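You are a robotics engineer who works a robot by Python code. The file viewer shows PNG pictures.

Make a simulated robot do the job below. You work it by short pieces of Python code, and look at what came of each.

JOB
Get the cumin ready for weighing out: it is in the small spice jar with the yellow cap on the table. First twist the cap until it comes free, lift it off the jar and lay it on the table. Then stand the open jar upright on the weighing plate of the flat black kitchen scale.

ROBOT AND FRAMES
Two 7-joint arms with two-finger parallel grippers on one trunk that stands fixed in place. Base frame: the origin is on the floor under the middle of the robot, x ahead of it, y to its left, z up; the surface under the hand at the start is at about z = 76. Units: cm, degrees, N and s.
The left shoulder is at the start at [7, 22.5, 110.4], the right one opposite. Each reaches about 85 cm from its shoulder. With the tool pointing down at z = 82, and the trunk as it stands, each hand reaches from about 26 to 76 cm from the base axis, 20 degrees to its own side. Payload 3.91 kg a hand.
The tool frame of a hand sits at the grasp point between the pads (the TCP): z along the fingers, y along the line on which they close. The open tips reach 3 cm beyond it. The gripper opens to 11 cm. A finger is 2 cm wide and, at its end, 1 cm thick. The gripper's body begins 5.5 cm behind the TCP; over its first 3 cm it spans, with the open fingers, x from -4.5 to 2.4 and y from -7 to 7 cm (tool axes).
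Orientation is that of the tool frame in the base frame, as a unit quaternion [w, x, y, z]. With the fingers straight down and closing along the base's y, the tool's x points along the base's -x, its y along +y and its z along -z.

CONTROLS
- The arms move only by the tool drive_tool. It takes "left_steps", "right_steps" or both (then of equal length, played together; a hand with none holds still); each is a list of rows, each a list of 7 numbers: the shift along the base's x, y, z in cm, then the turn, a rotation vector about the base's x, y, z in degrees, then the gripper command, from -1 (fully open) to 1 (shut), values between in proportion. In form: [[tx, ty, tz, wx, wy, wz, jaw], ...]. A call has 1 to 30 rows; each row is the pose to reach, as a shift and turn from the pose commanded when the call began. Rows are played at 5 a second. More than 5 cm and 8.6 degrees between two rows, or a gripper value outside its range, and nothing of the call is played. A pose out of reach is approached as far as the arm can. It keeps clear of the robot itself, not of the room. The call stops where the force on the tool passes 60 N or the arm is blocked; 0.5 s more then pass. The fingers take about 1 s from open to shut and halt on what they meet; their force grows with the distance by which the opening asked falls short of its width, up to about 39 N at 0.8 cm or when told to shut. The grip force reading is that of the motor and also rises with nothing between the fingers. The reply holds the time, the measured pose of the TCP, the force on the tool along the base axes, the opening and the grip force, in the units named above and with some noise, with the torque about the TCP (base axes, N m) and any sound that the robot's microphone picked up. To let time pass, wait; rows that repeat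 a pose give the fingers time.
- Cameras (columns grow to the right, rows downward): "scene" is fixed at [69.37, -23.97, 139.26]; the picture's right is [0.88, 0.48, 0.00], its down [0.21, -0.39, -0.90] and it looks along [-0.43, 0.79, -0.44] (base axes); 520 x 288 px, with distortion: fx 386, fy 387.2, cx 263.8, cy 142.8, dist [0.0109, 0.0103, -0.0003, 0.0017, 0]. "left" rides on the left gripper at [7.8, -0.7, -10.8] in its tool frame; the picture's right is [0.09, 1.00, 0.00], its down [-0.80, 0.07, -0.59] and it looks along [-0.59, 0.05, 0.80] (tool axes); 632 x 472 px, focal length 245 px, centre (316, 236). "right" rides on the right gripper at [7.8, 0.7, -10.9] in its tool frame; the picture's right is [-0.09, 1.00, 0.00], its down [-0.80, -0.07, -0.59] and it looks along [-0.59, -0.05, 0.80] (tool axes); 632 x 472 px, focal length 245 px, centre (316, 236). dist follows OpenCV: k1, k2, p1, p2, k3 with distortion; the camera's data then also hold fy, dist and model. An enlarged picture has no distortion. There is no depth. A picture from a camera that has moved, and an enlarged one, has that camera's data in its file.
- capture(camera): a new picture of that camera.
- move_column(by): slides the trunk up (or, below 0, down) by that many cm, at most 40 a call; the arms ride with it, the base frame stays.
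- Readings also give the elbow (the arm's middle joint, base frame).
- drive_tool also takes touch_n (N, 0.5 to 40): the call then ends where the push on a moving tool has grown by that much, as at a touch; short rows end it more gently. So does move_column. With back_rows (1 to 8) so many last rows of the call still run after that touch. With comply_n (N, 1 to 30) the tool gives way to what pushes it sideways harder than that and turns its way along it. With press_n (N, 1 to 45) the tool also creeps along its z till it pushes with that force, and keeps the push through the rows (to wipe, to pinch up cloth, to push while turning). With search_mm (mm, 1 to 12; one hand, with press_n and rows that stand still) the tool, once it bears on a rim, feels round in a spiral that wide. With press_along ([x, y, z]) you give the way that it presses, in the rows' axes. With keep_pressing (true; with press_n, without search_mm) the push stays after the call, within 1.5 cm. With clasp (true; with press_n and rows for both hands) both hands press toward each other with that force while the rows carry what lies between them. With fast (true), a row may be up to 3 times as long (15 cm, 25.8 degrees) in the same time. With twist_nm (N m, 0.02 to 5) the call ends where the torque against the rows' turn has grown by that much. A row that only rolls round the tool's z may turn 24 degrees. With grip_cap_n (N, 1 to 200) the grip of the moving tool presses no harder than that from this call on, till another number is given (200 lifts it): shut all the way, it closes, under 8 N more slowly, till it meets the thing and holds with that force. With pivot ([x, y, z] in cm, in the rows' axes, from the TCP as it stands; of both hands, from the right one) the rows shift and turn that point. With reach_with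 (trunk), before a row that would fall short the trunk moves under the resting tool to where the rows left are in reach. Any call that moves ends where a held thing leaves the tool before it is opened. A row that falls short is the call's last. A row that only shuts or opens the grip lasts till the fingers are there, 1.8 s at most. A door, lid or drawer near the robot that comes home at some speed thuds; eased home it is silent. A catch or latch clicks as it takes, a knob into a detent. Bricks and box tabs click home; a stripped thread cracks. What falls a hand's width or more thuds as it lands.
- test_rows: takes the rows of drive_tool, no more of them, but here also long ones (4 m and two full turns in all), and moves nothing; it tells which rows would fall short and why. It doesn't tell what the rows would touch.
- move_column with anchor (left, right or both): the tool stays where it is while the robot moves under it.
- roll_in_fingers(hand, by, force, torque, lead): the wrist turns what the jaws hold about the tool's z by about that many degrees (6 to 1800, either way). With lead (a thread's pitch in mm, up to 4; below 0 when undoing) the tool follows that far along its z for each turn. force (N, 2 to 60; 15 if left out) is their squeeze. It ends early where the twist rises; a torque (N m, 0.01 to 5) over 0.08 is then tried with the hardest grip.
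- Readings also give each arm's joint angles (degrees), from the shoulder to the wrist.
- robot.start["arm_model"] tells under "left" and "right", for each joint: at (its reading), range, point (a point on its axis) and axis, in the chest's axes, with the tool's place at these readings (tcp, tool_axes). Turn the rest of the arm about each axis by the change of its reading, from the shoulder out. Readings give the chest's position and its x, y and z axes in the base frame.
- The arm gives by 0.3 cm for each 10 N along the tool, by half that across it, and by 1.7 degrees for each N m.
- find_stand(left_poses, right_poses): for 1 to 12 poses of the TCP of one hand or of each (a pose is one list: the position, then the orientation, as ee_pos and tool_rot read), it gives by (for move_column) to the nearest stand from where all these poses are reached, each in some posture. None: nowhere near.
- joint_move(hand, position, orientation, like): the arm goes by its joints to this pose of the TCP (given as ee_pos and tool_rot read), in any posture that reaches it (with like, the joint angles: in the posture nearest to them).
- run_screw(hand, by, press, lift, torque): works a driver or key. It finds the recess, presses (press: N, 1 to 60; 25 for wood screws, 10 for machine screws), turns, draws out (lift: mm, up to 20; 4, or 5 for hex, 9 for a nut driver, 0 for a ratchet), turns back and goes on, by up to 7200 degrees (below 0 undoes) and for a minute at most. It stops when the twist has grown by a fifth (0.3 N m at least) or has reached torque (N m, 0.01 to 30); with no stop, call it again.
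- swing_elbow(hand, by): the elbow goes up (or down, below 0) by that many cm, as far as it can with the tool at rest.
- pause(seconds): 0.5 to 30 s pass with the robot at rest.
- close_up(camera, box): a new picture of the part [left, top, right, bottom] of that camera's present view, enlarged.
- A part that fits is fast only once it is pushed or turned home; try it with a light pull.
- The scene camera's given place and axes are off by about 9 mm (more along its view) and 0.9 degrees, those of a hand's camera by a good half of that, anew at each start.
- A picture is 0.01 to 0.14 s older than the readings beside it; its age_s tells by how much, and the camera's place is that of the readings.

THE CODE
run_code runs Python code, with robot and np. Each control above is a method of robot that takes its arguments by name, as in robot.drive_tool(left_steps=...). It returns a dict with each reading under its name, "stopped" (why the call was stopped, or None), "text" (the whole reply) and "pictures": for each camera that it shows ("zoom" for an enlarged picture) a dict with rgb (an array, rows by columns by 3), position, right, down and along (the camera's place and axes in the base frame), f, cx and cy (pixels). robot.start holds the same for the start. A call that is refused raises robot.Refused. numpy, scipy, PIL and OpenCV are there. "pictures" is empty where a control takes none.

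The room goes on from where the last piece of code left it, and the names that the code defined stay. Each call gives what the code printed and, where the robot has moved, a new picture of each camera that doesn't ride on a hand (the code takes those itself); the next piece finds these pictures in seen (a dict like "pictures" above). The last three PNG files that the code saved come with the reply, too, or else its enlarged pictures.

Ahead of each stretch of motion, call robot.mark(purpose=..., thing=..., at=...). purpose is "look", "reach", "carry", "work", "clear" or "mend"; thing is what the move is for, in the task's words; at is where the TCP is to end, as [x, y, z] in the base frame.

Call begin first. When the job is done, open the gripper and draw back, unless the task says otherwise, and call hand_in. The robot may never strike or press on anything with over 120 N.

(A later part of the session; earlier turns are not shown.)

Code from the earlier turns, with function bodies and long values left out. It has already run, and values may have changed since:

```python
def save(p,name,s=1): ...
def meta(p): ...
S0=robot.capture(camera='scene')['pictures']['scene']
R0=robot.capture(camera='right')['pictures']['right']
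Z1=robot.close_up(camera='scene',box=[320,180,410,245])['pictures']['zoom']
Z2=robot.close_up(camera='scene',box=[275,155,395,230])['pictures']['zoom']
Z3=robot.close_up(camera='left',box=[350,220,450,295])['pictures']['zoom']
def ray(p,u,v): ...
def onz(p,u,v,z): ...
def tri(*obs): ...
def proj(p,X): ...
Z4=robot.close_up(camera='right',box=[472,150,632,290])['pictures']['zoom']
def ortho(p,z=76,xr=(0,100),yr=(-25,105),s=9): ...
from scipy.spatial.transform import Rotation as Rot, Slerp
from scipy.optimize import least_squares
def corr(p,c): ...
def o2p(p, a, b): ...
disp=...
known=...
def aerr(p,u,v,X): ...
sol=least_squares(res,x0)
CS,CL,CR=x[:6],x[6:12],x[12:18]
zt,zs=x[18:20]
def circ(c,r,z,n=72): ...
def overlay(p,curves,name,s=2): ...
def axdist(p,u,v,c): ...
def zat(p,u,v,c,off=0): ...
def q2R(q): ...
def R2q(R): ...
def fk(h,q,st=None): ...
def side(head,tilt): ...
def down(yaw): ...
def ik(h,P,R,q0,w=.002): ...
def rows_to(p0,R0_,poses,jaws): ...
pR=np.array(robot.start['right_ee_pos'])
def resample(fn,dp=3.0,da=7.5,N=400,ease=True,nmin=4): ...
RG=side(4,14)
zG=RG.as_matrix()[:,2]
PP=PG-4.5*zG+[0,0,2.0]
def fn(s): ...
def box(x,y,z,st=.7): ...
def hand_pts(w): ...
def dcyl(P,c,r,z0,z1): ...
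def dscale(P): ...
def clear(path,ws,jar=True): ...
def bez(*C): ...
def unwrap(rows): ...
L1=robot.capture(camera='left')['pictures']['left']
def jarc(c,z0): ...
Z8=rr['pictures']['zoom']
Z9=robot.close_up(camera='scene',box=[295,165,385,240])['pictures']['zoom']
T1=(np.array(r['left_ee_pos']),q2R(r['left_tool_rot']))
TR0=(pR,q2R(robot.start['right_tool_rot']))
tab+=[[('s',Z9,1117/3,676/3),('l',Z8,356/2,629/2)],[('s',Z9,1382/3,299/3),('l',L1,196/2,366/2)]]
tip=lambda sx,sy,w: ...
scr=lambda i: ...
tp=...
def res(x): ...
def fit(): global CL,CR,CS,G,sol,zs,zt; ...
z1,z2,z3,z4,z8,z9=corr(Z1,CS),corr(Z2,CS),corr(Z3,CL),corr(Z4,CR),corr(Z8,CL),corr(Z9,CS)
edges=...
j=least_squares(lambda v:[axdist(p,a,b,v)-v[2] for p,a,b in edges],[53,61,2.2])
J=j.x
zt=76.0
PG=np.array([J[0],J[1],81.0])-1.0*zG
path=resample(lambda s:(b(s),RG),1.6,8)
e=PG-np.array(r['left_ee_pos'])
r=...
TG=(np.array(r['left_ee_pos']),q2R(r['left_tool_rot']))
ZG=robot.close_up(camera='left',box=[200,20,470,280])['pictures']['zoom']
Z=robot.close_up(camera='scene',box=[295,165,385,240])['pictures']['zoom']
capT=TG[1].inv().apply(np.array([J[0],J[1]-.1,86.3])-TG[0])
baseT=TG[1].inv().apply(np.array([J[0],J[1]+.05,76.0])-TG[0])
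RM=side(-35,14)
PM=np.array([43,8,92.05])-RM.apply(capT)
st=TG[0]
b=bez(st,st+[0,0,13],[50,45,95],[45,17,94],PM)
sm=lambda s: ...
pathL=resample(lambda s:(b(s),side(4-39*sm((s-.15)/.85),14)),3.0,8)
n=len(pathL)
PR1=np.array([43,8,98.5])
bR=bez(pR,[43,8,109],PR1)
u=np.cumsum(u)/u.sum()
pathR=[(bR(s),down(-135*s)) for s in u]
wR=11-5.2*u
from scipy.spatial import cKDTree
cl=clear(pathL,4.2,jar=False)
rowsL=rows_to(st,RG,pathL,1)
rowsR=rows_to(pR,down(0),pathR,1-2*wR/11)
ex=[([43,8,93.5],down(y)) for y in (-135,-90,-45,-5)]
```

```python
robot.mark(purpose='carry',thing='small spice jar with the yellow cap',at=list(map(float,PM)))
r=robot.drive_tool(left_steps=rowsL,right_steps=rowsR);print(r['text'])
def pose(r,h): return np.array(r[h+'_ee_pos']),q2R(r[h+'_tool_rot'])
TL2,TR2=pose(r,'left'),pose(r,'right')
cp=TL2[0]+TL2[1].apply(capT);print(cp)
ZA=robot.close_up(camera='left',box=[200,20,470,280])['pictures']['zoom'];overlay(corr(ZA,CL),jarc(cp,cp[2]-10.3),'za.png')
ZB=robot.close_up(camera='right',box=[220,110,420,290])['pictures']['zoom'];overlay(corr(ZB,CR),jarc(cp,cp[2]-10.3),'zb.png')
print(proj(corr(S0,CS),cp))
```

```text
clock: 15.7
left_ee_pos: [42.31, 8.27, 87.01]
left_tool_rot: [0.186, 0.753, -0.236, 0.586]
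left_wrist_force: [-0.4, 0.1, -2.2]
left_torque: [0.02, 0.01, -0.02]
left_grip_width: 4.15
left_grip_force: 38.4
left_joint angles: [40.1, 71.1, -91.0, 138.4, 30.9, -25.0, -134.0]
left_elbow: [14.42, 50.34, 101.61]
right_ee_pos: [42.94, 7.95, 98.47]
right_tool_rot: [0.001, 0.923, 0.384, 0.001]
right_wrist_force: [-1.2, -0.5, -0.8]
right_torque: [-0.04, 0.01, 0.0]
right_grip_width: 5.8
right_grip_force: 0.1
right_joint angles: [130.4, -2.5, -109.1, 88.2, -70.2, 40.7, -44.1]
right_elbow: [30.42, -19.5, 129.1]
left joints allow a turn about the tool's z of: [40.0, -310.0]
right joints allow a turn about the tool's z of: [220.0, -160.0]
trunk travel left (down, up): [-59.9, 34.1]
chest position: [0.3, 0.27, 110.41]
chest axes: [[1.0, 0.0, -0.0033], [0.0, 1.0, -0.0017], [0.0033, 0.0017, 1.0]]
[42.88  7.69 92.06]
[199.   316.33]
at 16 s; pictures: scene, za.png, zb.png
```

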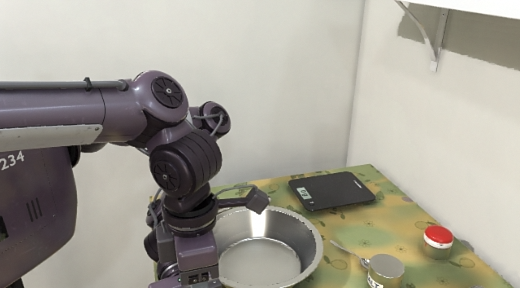

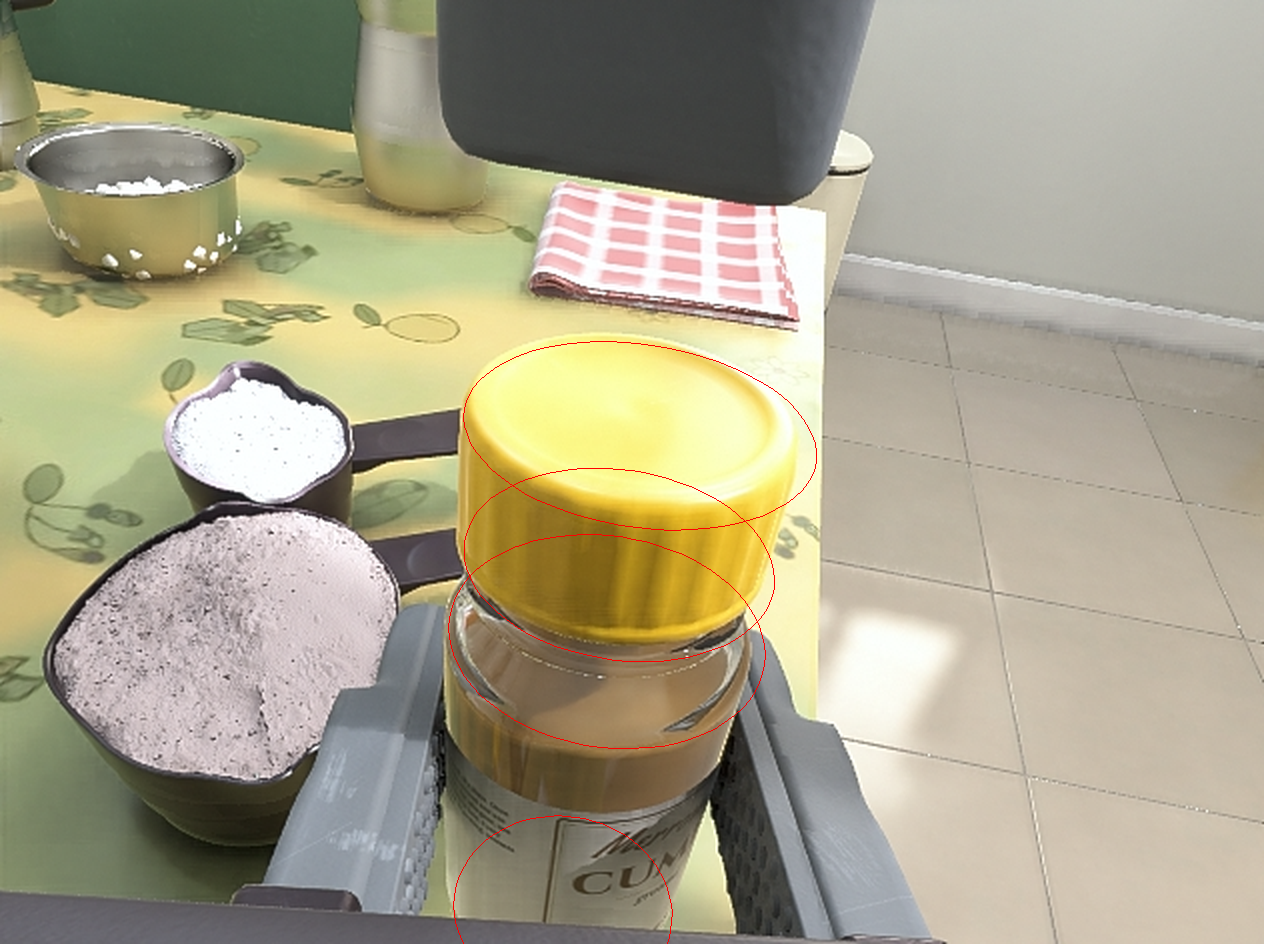

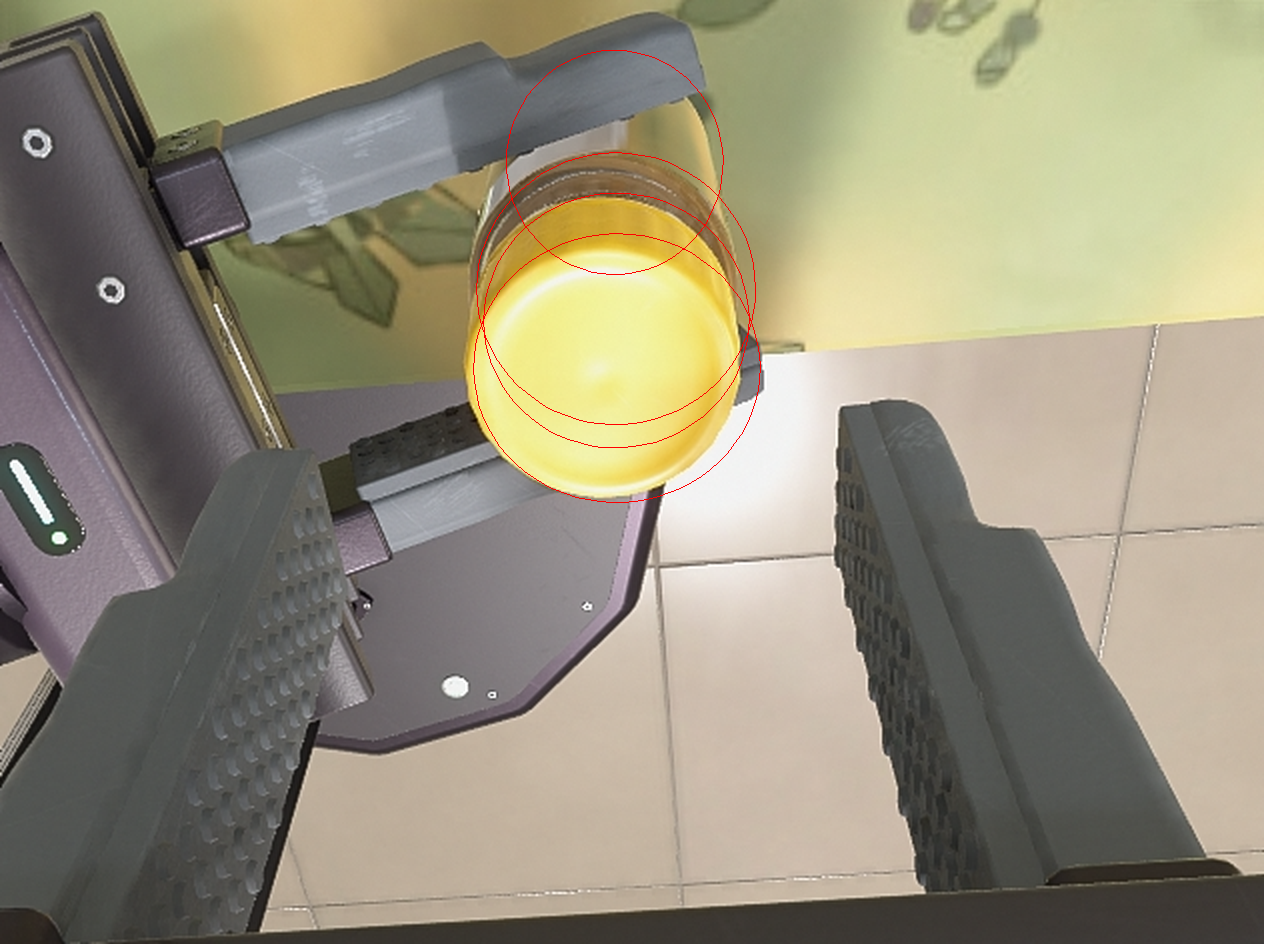

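```python
tp+=[('r',ZB,313/2,450/2,TR2,tip(1,-1,5.8)),('r',ZB,347/2,596/2,TR2,tip(-1,-1,5.8)),('r',ZB,839/2,406/2,TR2,tip(1,1,5.8)),('r',ZB,835/2,556/2,TR2,tip(-1,1,5.8))]
print('cam in tool',TR2[1].inv().apply(ZB['position']-TR2[0]),TR0[1].inv().apply(R0['position']-TR0[0]),TL2[1].inv().apply(ZA['position']-TL2[0]),TG[1].inv().apply(ZG['position']-TG[0]),T1[1].inv().apply(Z8['position']-T1[0]))
zb=corr(ZB,CR)
for k,p,u_,v_,T,f in tp[-4:]: print(u_*2,v_*2,2*proj(zb,T[0]+T[1].apply(f(G))))
for i in (0,1): print('screw',2*proj(zb,TL2[0]+TL2[1].apply(scr(i)(G))))
za=corr(ZA,CL)
print(tri((za,628/2,413/2),(zb,603/2,372/2)))
print(onz(za,628/2,413/2,92.06),onz(zb,603/2,372/2,92.0))
for i in range(3):
    a=robot.capture(camera='left');print(a['pictures']['left']['position'],robot.capture(camera='right')['pictures']['right']['position'],a.get('left_ee_pos'))
La=a['pictures']['left']
def fing(T,w): return [T[0]+T[1].apply([[1,s*(w/2+d),0],[1,s*(w/2+d),3.03],[-1,s*(w/2+d),3.03],[-1,s*(w/2+d),0]]) for s in (1,-1) for d in (0,1)]
overlay(corr(La,CL),fing(TR2,5.8),'la.png')
```

```text
cam in tool [  7.65   0.54 -10.77] [  7.91   0.82 -10.79] [  7.89  -0.75 -10.86] [  7.75  -0.56 -10.92] [  7.8   -0.75 -10.79]
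313.0 450.0 [333.81 423.4 ]
347.0 596.0 [369.49 572.88]
839.0 406.0 [866.53 379.43]
835.0 556.0 [861.87 535.5 ]
screw [ 55.89 130.66]
screw [130.01 279.55]
(array([42.87,  7.93, 92.25]), [0.01, 0.01])
[43.15  7.68 92.06] [42.79  7.87 92.  ]
[35.71 13.85 97.31] [ 48.69  13.01 109.25] None
[35.71 13.85 97.31] [ 48.69  13.01 109.25] None
[35.71 13.85 97.31] [ 48.69  13.01 109.25] None
at 16 s; pictures: la.png
```

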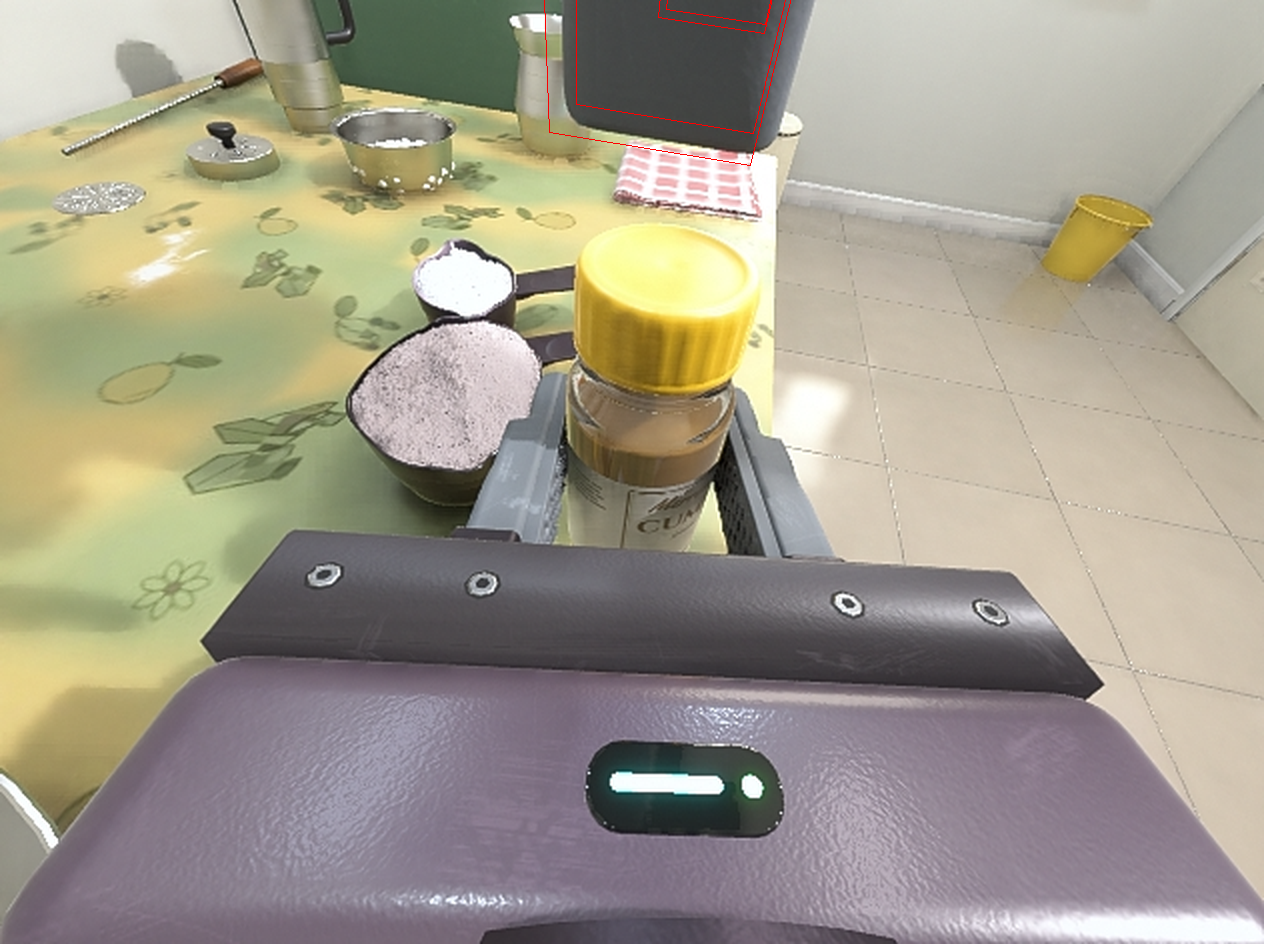

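```python
NOM={'l':dict(position=np.array([7.8,-.7,-10.85]),right=np.array([.0872,.9962,0]),down=np.array([-.802,.0702,-.5932]),along=np.array([-.591,.0517,.805])),
     'r':dict(position=np.array([7.8,.7,-10.85]),right=np.array([-.0872,.9962,0]),down=np.array([-.802,-.0702,-.5932]),along=np.array([-.591,-.0517,.805]))}
def intool(p,k,c): return corr({**p,**NOM[k]},c)
def res2(x):
    C={'l':x[:6],'r':x[6:12]};g=x[12:19];dT=x[19:25];cap=x[25:28]
    r=list(x[:12]/.35)+list((g-[1,3,2.36,4.59,2.52,-6.37,0])/[.03,.05,.05,.1,.1,.15,.04])+list(dT/[.12,.12,.12,.2,.2,.2])
    for k,p,u,v,T,f in tp:
        if k!='s': r+=list(aerr(intool(p,k,C[k]),u,v,f(g))/.15)
    Rl=TR2[1].inv()*TL2[1]*Rot.from_rotvec(np.radians(dT[3:]));pl=TR2[1].inv().apply(TL2[0]-TR2[0])+dT[:3]
    cr=intool(ZB,'r',C['r']);cl_=intool(ZA,'l',C['l'])
    for i,(u,v) in enumerate([(37,143),(111,290)]): r+=list(aerr(cr,u/2,v/2,pl+Rl.apply(scr(i)(g)))/.1)
    r+=list(aerr(cr,603/2,372/2,pl+Rl.apply(cap))/.1)+list(aerr(cl_,627/2,408/2,cap)/.3)+list((cap-[5.09,0,-.38])/[.08,.06,.1])
    r+=list(aerr(cl_,640/2,180/2,Rl.inv().apply(np.array([0,-3.85,3.0])-pl))/.8)
    return np.array(r)
s2=least_squares(res2,np.r_[np.zeros(12),G,np.zeros(6),capT]);x=s2.x;print(s2.cost,x[:6],x[6:12],x[12:19],x[19:25],x[25:])
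CLt,CRt=x[:6],x[6:12]
Rl=TR2[1].inv()*TL2[1]*Rot.from_rotvec(np.radians(x[22:25]));pl=TR2[1].inv().apply(TL2[0]-TR2[0])+x[19:22]
capR=pl+Rl.apply(x[25:]);print('cap in right tool',capR,'base',TR2[1].apply(capR),'axis',TL2[1].apply(x[25:]-baseT))
capT=x[25:].copy()
```

```text
8.323189836333649 [-0.25  0.09  0.15 -0.23 -0.14  0.09] [ 0.34 -0.05  0.77  0.1  -0.03 -0.09] [ 0.98  2.98  2.35  4.57  2.51 -6.4   0.06] [ 0.15  0.02 -0.01 -0.02 -0.02 -0.05] [ 5.12 -0.02 -0.33]
cap in right tool [0.13 0.24 6.41] base [ 0.28 -0.09 -6.41] axis [ 0.16 -0.02 10.3 ]
at 16 s; pictures: none, as the robot has not moved
```

```python
d=np.array([.25,-.05,-4.9]);PC=PR1+d
robot.mark(purpose='reach',thing='yellow cap',at=list(map(float,PC)))
rows=[[float(d[0]*a),float(d[1]*a),float(d[2]*s),0,0,0,j] for a,s,j in [(.4,.15,-.05),(.8,.45,-.03),(1,.75,0),(1,.93,.03),(1,1,.05)]]
r=robot.drive_tool(right_steps=rows);print(r['text'])
La=robot.capture(camera='left')['pictures']['left'];save(La,'la.png',2)
ZB2=robot.close_up(camera='right',box=[220,110,420,290])['pictures']['zoom'];overlay(intool(ZB2,'r',CRt),[circ((0,0),1.92,1.55),circ((0,0),1.92,3.24)],'zb.png')
```

```text
clock: 17.2
left_ee_pos: [42.31, 8.27, 87.01]
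left_tool_rot: [0.186, 0.753, -0.236, 0.586]
left_wrist_force: [1.0, -0.8, -1.3]
left_torque: [0.02, 0.02, -0.01]
left_grip_width: 4.15
left_grip_force: 37.9
left_joint angles: [40.1, 71.1, -91.0, 138.4, 30.9, -25.0, -134.0]
left_elbow: [14.42, 50.34, 101.61]
right_ee_pos: [43.13, 7.97, 93.72]
right_tool_rot: [0.001, 0.923, 0.385, -0.001]
right_wrist_force: [0.2, -0.2, -0.4]
right_torque: [-0.04, -0.03, -0.02]
right_grip_width: 5.31
right_grip_force: 0.0
right_joint angles: [125.0, -2.9, -111.2, 89.6, -67.1, 35.0, -42.1]
right_elbow: [31.76, -19.0, 126.93]
right joints allow a turn about the tool's z of: [220.0, -150.0]
trunk travel left (down, up): [-59.9, 34.1]
chest position: [0.31, 0.27, 110.41]
chest axes: [[1.0, 0.0, -0.0034], [0.0, 1.0, -0.0017], [0.0034, 0.0017, 1.0]]
at 17 s; pictures: scene, la.png, zb.png
```

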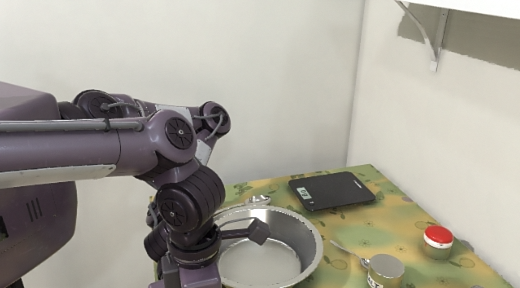

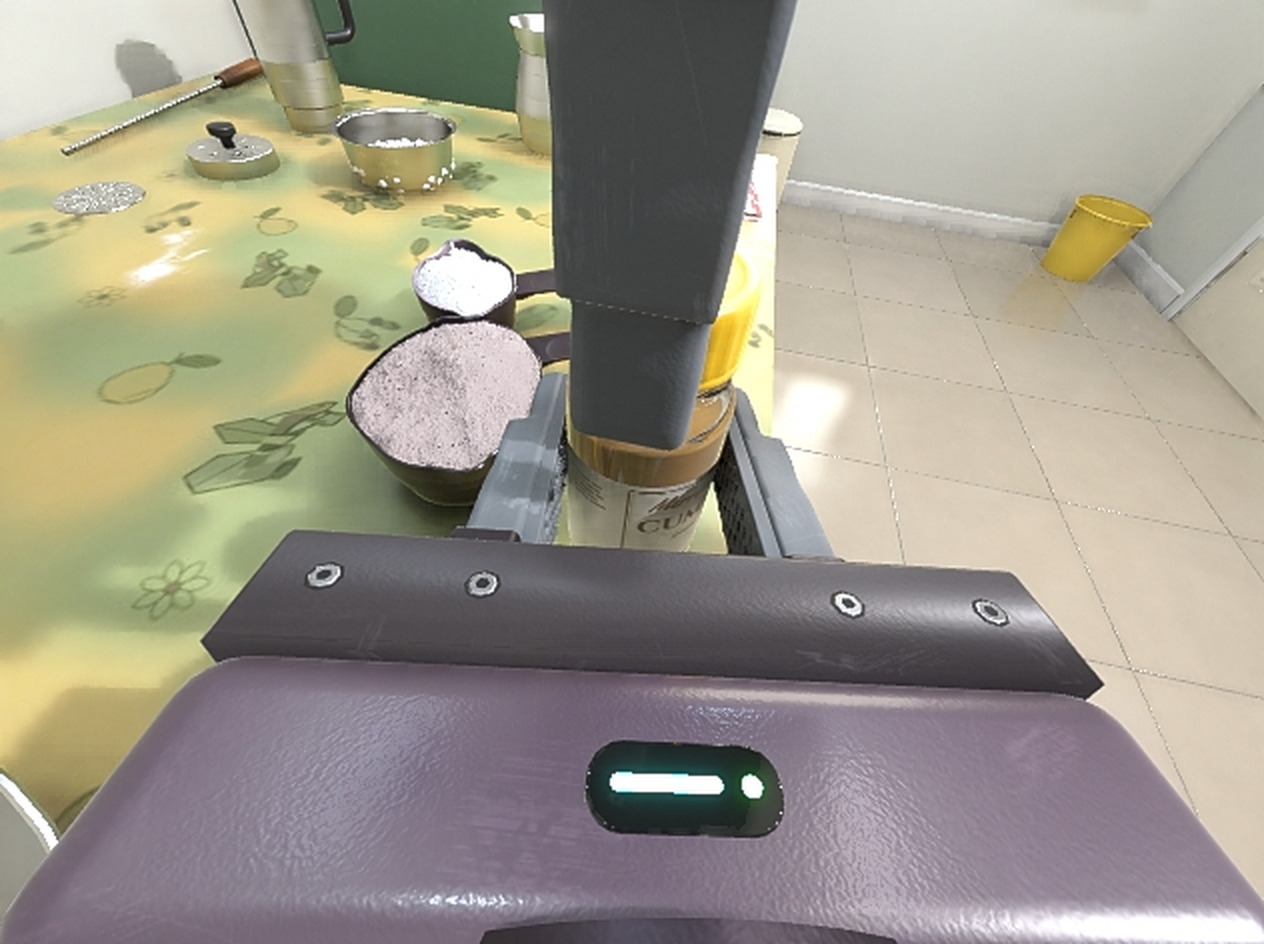

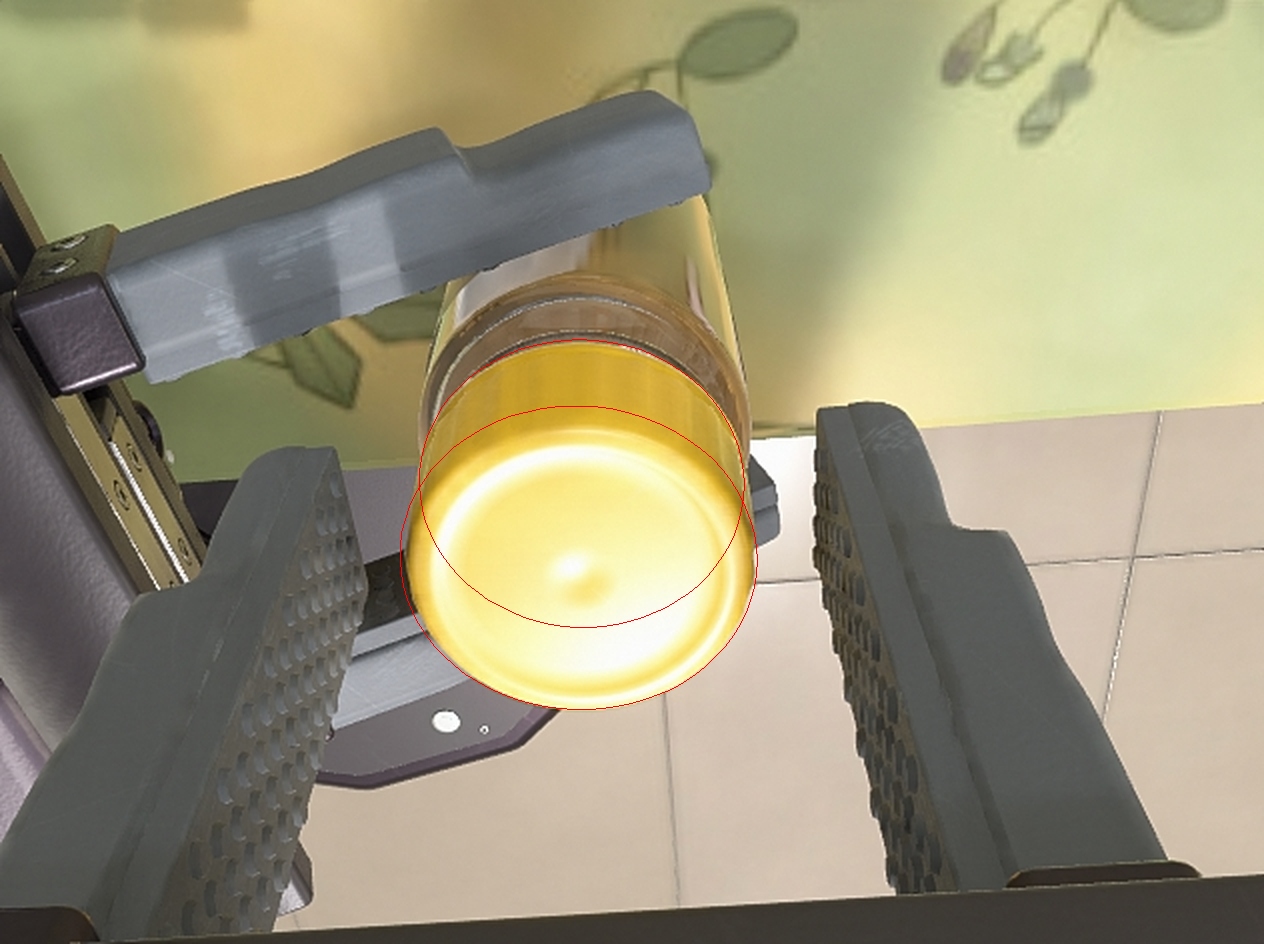

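```python
robot.mark(purpose='work',thing='yellow cap',at=list(map(float,PC+[0,0,.4])))
r=robot.roll_in_fingers(hand='right',by=-720,force=36,torque=1.5,lead=-3);print(r['text'])
La=robot.capture(camera='left')['pictures']['left'];save(La,'la.png',2)
Rb=robot.capture(camera='right')['pictures']['right'];save(Rb,'rb.png',2)
```

```text
clock: 33.3
left_ee_pos: [42.44, 8.36, 87.1]
left_tool_rot: [0.188, 0.753, -0.234, 0.586]
left_wrist_force: [-0.2, 0.1, -0.7]
left_torque: [0.01, 0.0, -0.01]
left_grip_width: 4.12
left_grip_force: 37.5
left_joint angles: [40.0, 71.2, -90.9, 138.4, 31.0, -24.8, -133.8]
left_elbow: [14.6, 50.14, 101.7]
right_ee_pos: [43.05, 7.93, 94.46]
right_tool_rot: [0.0, 0.04, 0.999, -0.001]
right_wrist_force: [-0.5, 0.0, 0.2]
right_torque: [0.01, 0.01, 0.01]
right_grip_width: 3.76
right_grip_force: 38.4
right_joint angles: [139.1, -7.6, -125.0, 94.2, -43.0, 45.4, -159.5]
right_elbow: [27.02, -16.95, 132.06]
trunk travel left (down, up): [-59.9, 34.1]
chest position: [0.29, 0.28, 110.41]
chest axes: [[1.0, 0.0, -0.0033], [0.0, 1.0, -0.0018], [0.0033, 0.0018, 1.0]]
fingers rolled: -310.0
strokes: 3
stopped: it has come off its thread and is still held
at 33 s; pictures: scene, la.png, rb.png
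```

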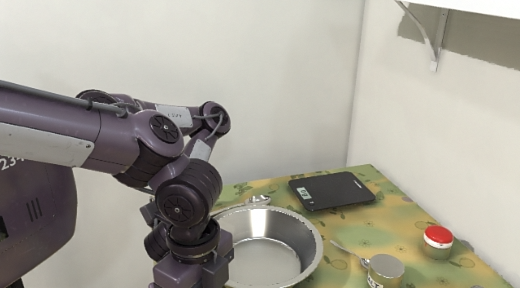

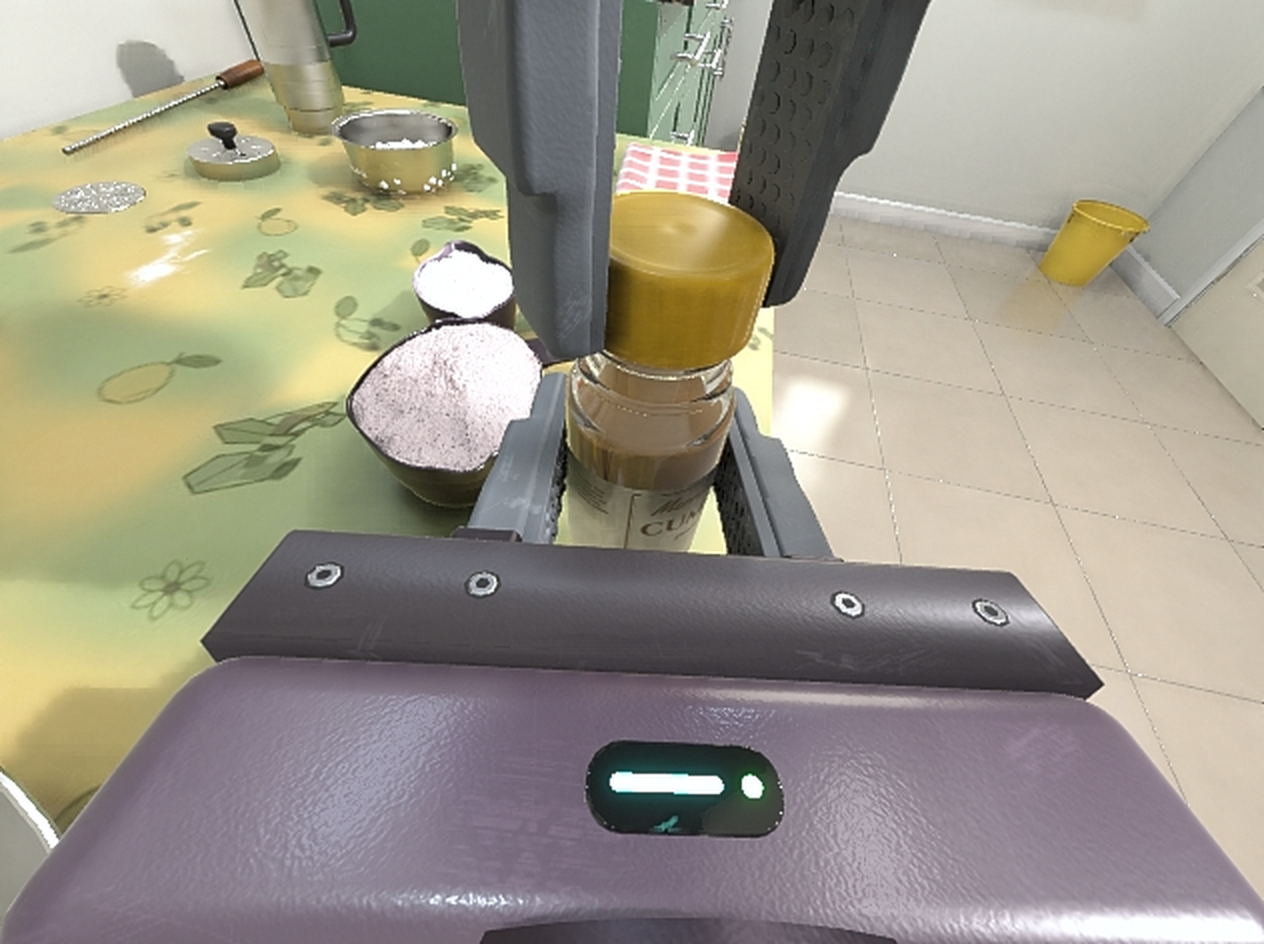

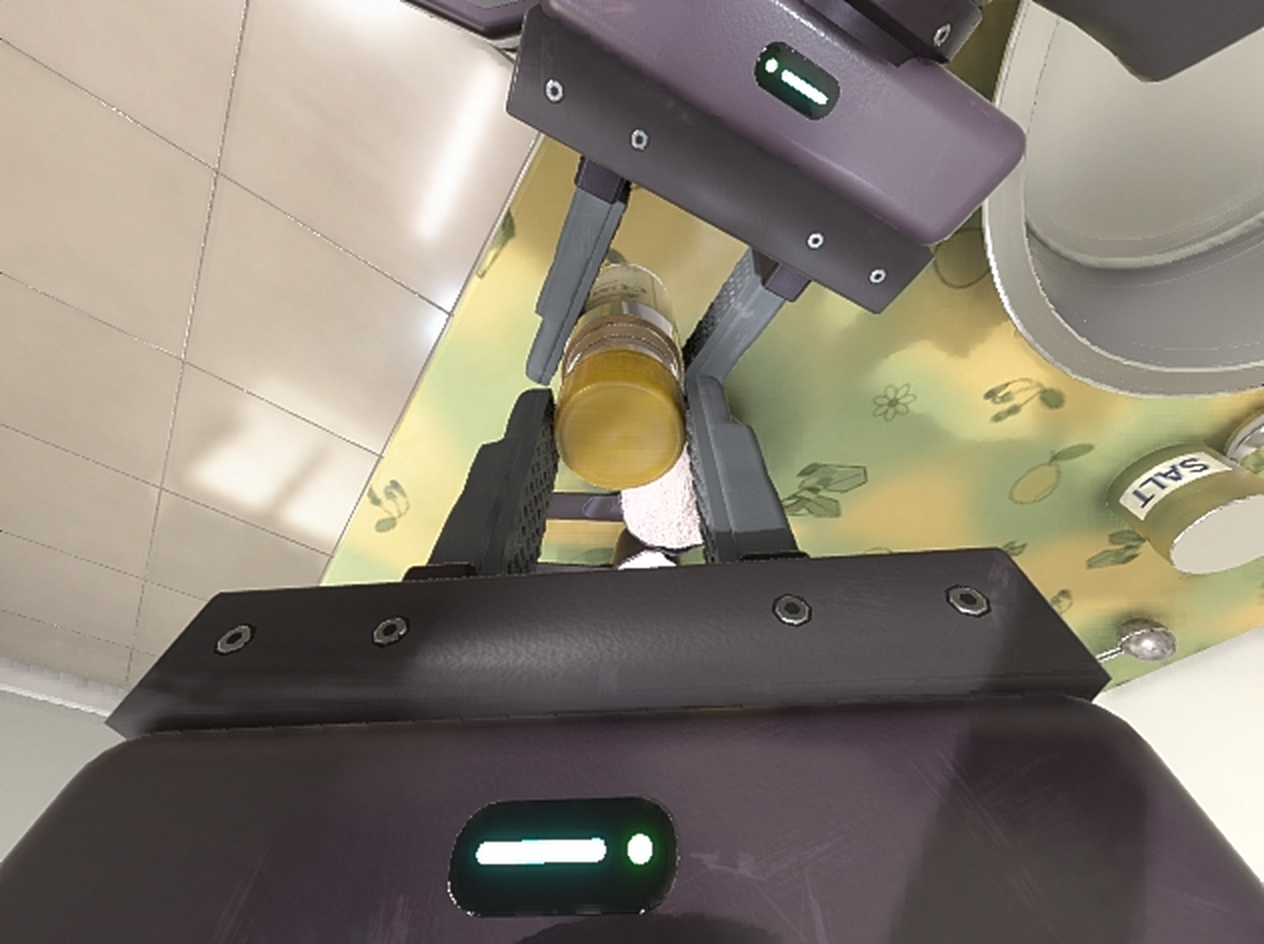

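```python
TR3=pose(r,'right')
robot.mark(purpose='carry',thing='yellow cap',at=list(map(float,TR3[0]+[0,0,4])))
r=robot.drive_tool(right_steps=[[0,0,z,0,0,0,1] for z in (.5,1.3,2.2,3.1,4)],touch_n=8);print(r['text'])
ZA3=robot.close_up(camera='left',box=[200,20,470,280])['pictures']['zoom'];save(ZA3,'za.png',2)
ZB3=robot.close_up(camera='right',box=[220,110,420,290])['pictures']['zoom'];overlay(intool(ZB3,'r',CRt),[circ((0,0),1.92,1.55),circ((0,0),1.92,3.24)],'zb.png')
ZS=robot.close_up(camera='scene',box=[275,155,395,230])['pictures']['zoom'];save(ZS,'zs.png',2)
```

```text
clock: 35.3
left_ee_pos: [42.44, 8.36, 87.1]
left_tool_rot: [0.188, 0.753, -0.234, 0.586]
left_wrist_force: [0.3, 0.6, -1.7]
left_torque: [0.01, -0.02, 0.04]
left_grip_width: 4.12
left_grip_force: 36.3
left_joint angles: [40.0, 71.2, -90.9, 138.4, 31.0, -24.8, -133.8]
left_elbow: [14.6, 50.14, 101.7]
right_ee_pos: [42.85, 7.87, 98.44]
right_tool_rot: [0.0, 0.04, 0.999, -0.001]
right_wrist_force: [0.6, 0.2, 0.1]
right_torque: [-0.04, -0.02, 0.05]
right_grip_width: 3.76
right_grip_force: 38.8
right_joint angles: [143.6, -6.7, -123.8, 92.8, -44.5, 51.0, -160.8]
right_elbow: [25.33, -17.23, 133.71]
right joints allow a turn about the tool's z of: [350.0, -30.0]
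trunk travel left (down, up): [-59.9, 34.1]
chest position: [0.28, 0.28, 110.41]
chest axes: [[1.0, 0.0, -0.0032], [0.0, 1.0, -0.0018], [0.0032, 0.0018, 1.0]]
at 35 s; pictures: scene, za.png, zb.png, zs.png
```

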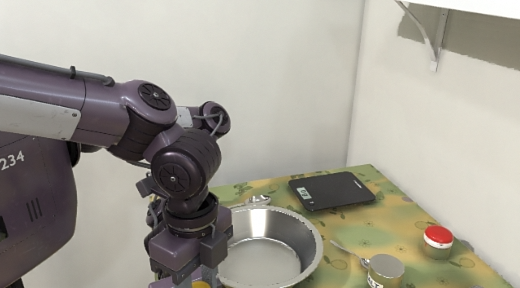

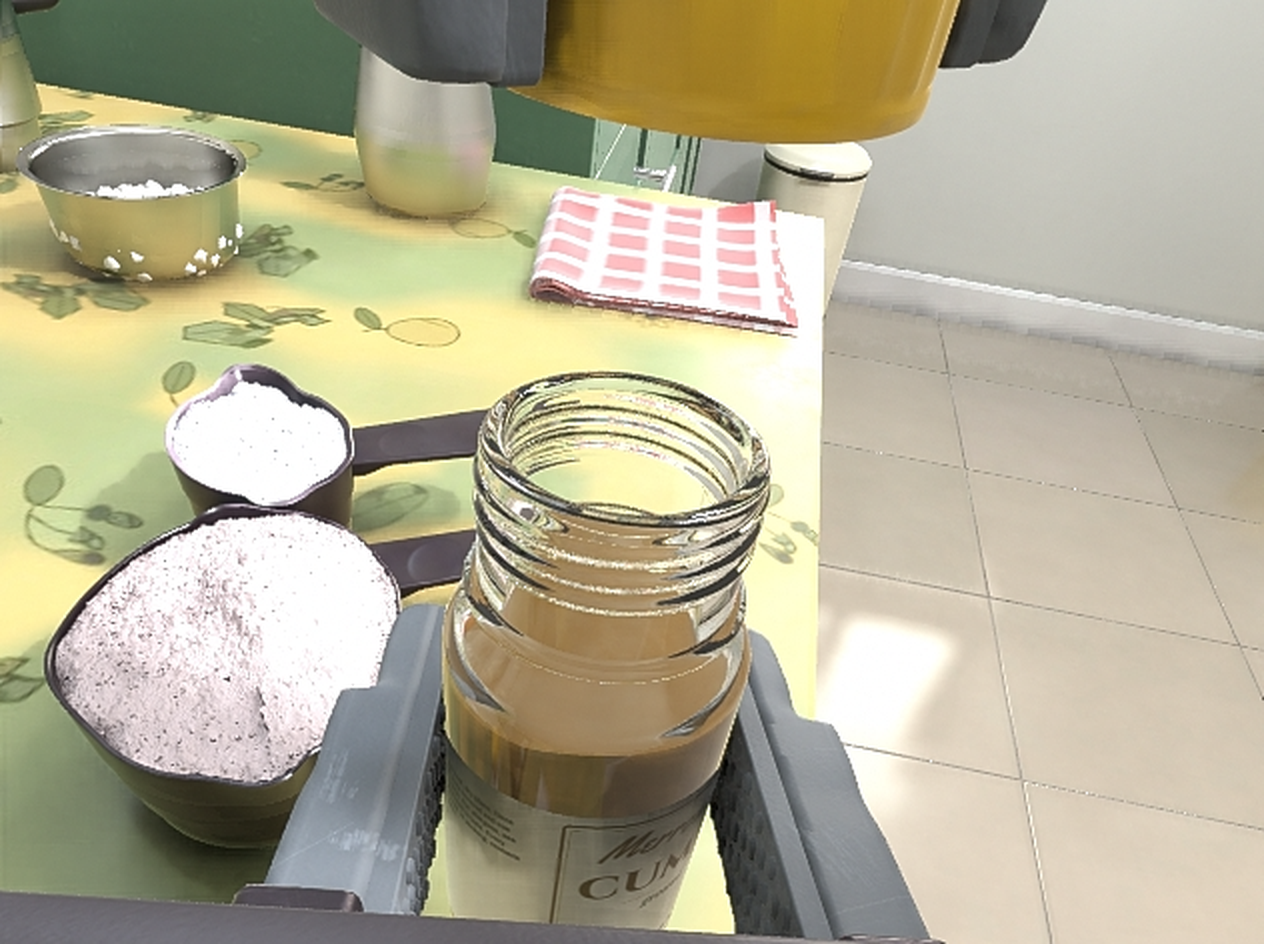

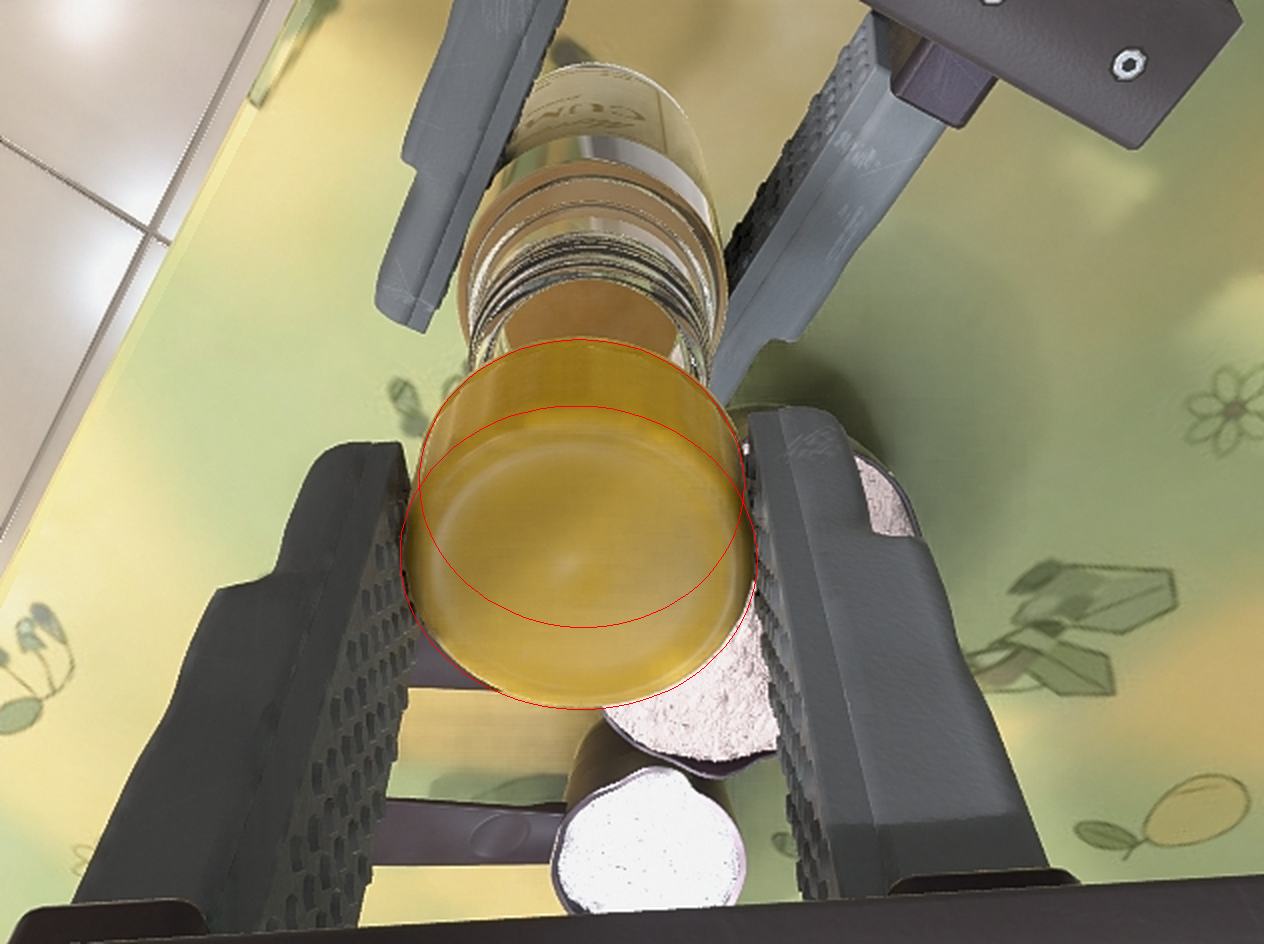

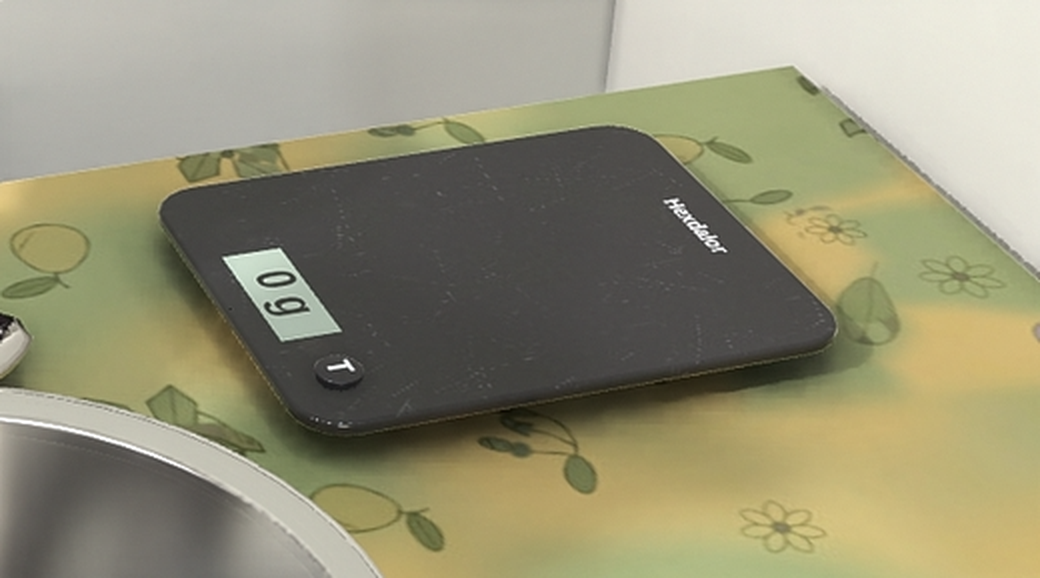

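```python
TL4,TR4=pose(r,'left'),pose(r,'right')
RS=side(30,14);SP=np.array([42.8,73.5,zs]);PS=SP-RS.apply(baseT);print(PS)
PH=PS+[0,0,3.0]
st=PM
b=bez(st,[44,19,96],[44,66,97],PH)
pathL=resample(lambda s:(b(s),side(-35+65*sm(s*.9+.1)-65*sm(.1)*(1-s),14)),2.7,8);n=len(pathL)
PT=np.array([43,9,80.2])
u=sm((np.arange(1,n+1)-4)/(n-4-6))
pathR=[(TR4[0]+(PT-TR4[0])*s,TR4[1]) for s in u]
cl=clear(pathL,4.2,jar=False);cr=clear(pathR,5.5,jar=False)
for (p,R),(p2,R2),c,c2 in zip(pathL,pathR,cl,cr):
    jb=p+R.apply(baseT);JP=np.vstack(jarc(jb,jb[2]-.15))
    A=np.vstack([R.apply(hand_pts(4.2))+p,JP]);B=R2.apply(np.vstack([hand_pts(3.8),circ((0,0),1.95,3.25)]))+p2
    print(p,'L %.1f R %.1f'%(c.min(),c2.min()),p2,'jar-bowl %.1f hands %.1f'%(dcyl(JP,(37.5,36.3),14.3,76,83),cKDTree(A).query(B)[0].min()))
rowsL=rows_to(st,RM,pathL,1);rowsR=rows_to(TR4[0],TR4[1],pathR,1)
print(np.array(rowsL)[[0,1,2,-1]])
print(n,robot.test_rows(left_steps=rowsL+rows_to(st,RM,[(PS,RS)],1),right_steps=rowsR+rows_to(*TR4,[(PT-[0,0,1.5],TR4[1])],1))['text'])
```

```text
[42.09 73.12 82.98]
[42.55  9.25 87.53] L 4.5 R 13.8 [42.85  7.87 98.44] jar-bowl 11.6 hands 2.8
[42.71 10.82 88.52] L 5.1 R 13.8 [42.85  7.87 98.44] jar-bowl 10.1 hands 1.8
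[42.9  13.16 89.64] L 5.1 R 13.8 [42.85  7.87 98.44] jar-bowl 8.0 hands 0.9
[43.05 15.59 90.53] L 4.9 R 13.8 [42.85  7.87 98.44] jar-bowl 6.0 hands 2.5
[43.17 18.07 91.27] L 5.2 R 13.6 [42.85  7.88 98.28] jar-bowl 4.4 hands 4.6
[43.27 20.59 91.88] L 5.8 R 13.2 [42.86  7.91 97.81] jar-bowl 3.7 hands 6.2
[43.35 23.14 92.39] L 6.4 R 12.6 [42.86  7.95 97.09] jar-bowl 4.1 hands 8.0
[43.42 25.7  92.82] L 6.8 R 11.7 [42.87  8.01 96.14] jar-bowl 4.6 hands 8.4
[43.47 28.27 93.17] L 7.1 R 10.8 [42.88  8.08 95.  ] jar-bowl 4.9 hands 9.0
[43.51 30.85 93.46] L 7.4 R 9.7 [42.89  8.16 93.71] jar-bowl 5.2 hands 10.3
[43.54 33.43 93.68] L 7.6 R 8.6 [42.9   8.25 92.31] jar-bowl 5.4 hands 12.2
[43.56 36.02 93.84] L 7.8 R 7.6 [42.91  8.34 90.83] jar-bowl 5.6 hands 14.2
[43.57 38.62 93.95] L 7.9 R 6.8 [42.92  8.44 89.32] jar-bowl 5.7 hands 16.4
[43.57 41.21 93.99] L 8.0 R 6.2 [42.94  8.53 87.81] jar-bowl 5.7 hands 18.6
[43.56 43.81 93.98] L 7.9 R 5.9 [42.95  8.62 86.33] jar-bowl 5.7 hands 20.8
[43.54 46.4  93.92] L 7.9 R 5.9 [42.96  8.71 84.93] jar-bowl 5.7 hands 23.1
[43.51 49.   93.78] L 7.7 R 4.6 [42.97  8.79 83.64] jar-bowl 5.5 hands 25.3
[43.47 51.58 93.59] L 7.6 R 3.4 [42.98  8.86 82.5 ] jar-bowl 5.3 hands 27.4
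[43.41 54.16 93.32] L 7.3 R 2.5 [42.99  8.92 81.55] jar-bowl 5.8 hands 29.4
[43.34 56.74 92.97] L 7.4 R 1.8 [42.99  8.96 80.83] jar-bowl 7.0 hands 31.4
[43.26 59.29 92.53] L 8.1 R 1.3 [43.    8.99 80.36] jar-bowl 8.8 hands 33.5
[43.16 61.83 91.97] L 8.4 R 1.1 [43.   9.  80.2] jar-bowl 10.8 hands 35.6
[43.03 64.33 91.29] L 8.8 R 1.1 [43.   9.  80.2] jar-bowl 12.9 hands 37.7
[42.88 66.77 90.44] L 9.3 R 1.1 [43.   9.  80.2] jar-bowl 15.1 hands 39.8
[42.68 69.12 89.35] L 8.2 R 1.1 [43.   9.  80.2] jar-bowl 17.2 hands 41.9
[42.44 71.29 87.95] L 6.8 R 1.1 [43.   9.  80.2] jar-bowl 19.3 hands 43.5
[42.21 72.62 86.66] L 5.5 R 1.1 [43.   9.  80.2] jar-bowl 20.6 hands 44.6
[42.09 73.12 85.98] L 4.8 R 1.1 [43.   9.  80.2] jar-bowl 21.1 hands 45.0
[[ 0.09  0.67  0.53 -0.   -0.    0.72  1.  ]
 [ 0.26  2.24  1.52 -0.   -0.    2.42  1.  ]
 [ 0.45  4.57  2.64  0.    0.    4.98  1.  ]
 [-0.36 64.54 -1.02  0.   -0.   65.    1.  ]]
28 left hand would fall short: row 6, 7, 8, 9, 10, 11, 12, 13, 14, 15, 16, 17, 18, 19, 20, 21 (row 6: the arm would meet the robot's body; short by 2.3 cm and 2.0 degrees; another posture of the arm reaches the last pose; with reach_with the robot looks for a place from which the rows are in reach)
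at 35 s; pictures: scene
```

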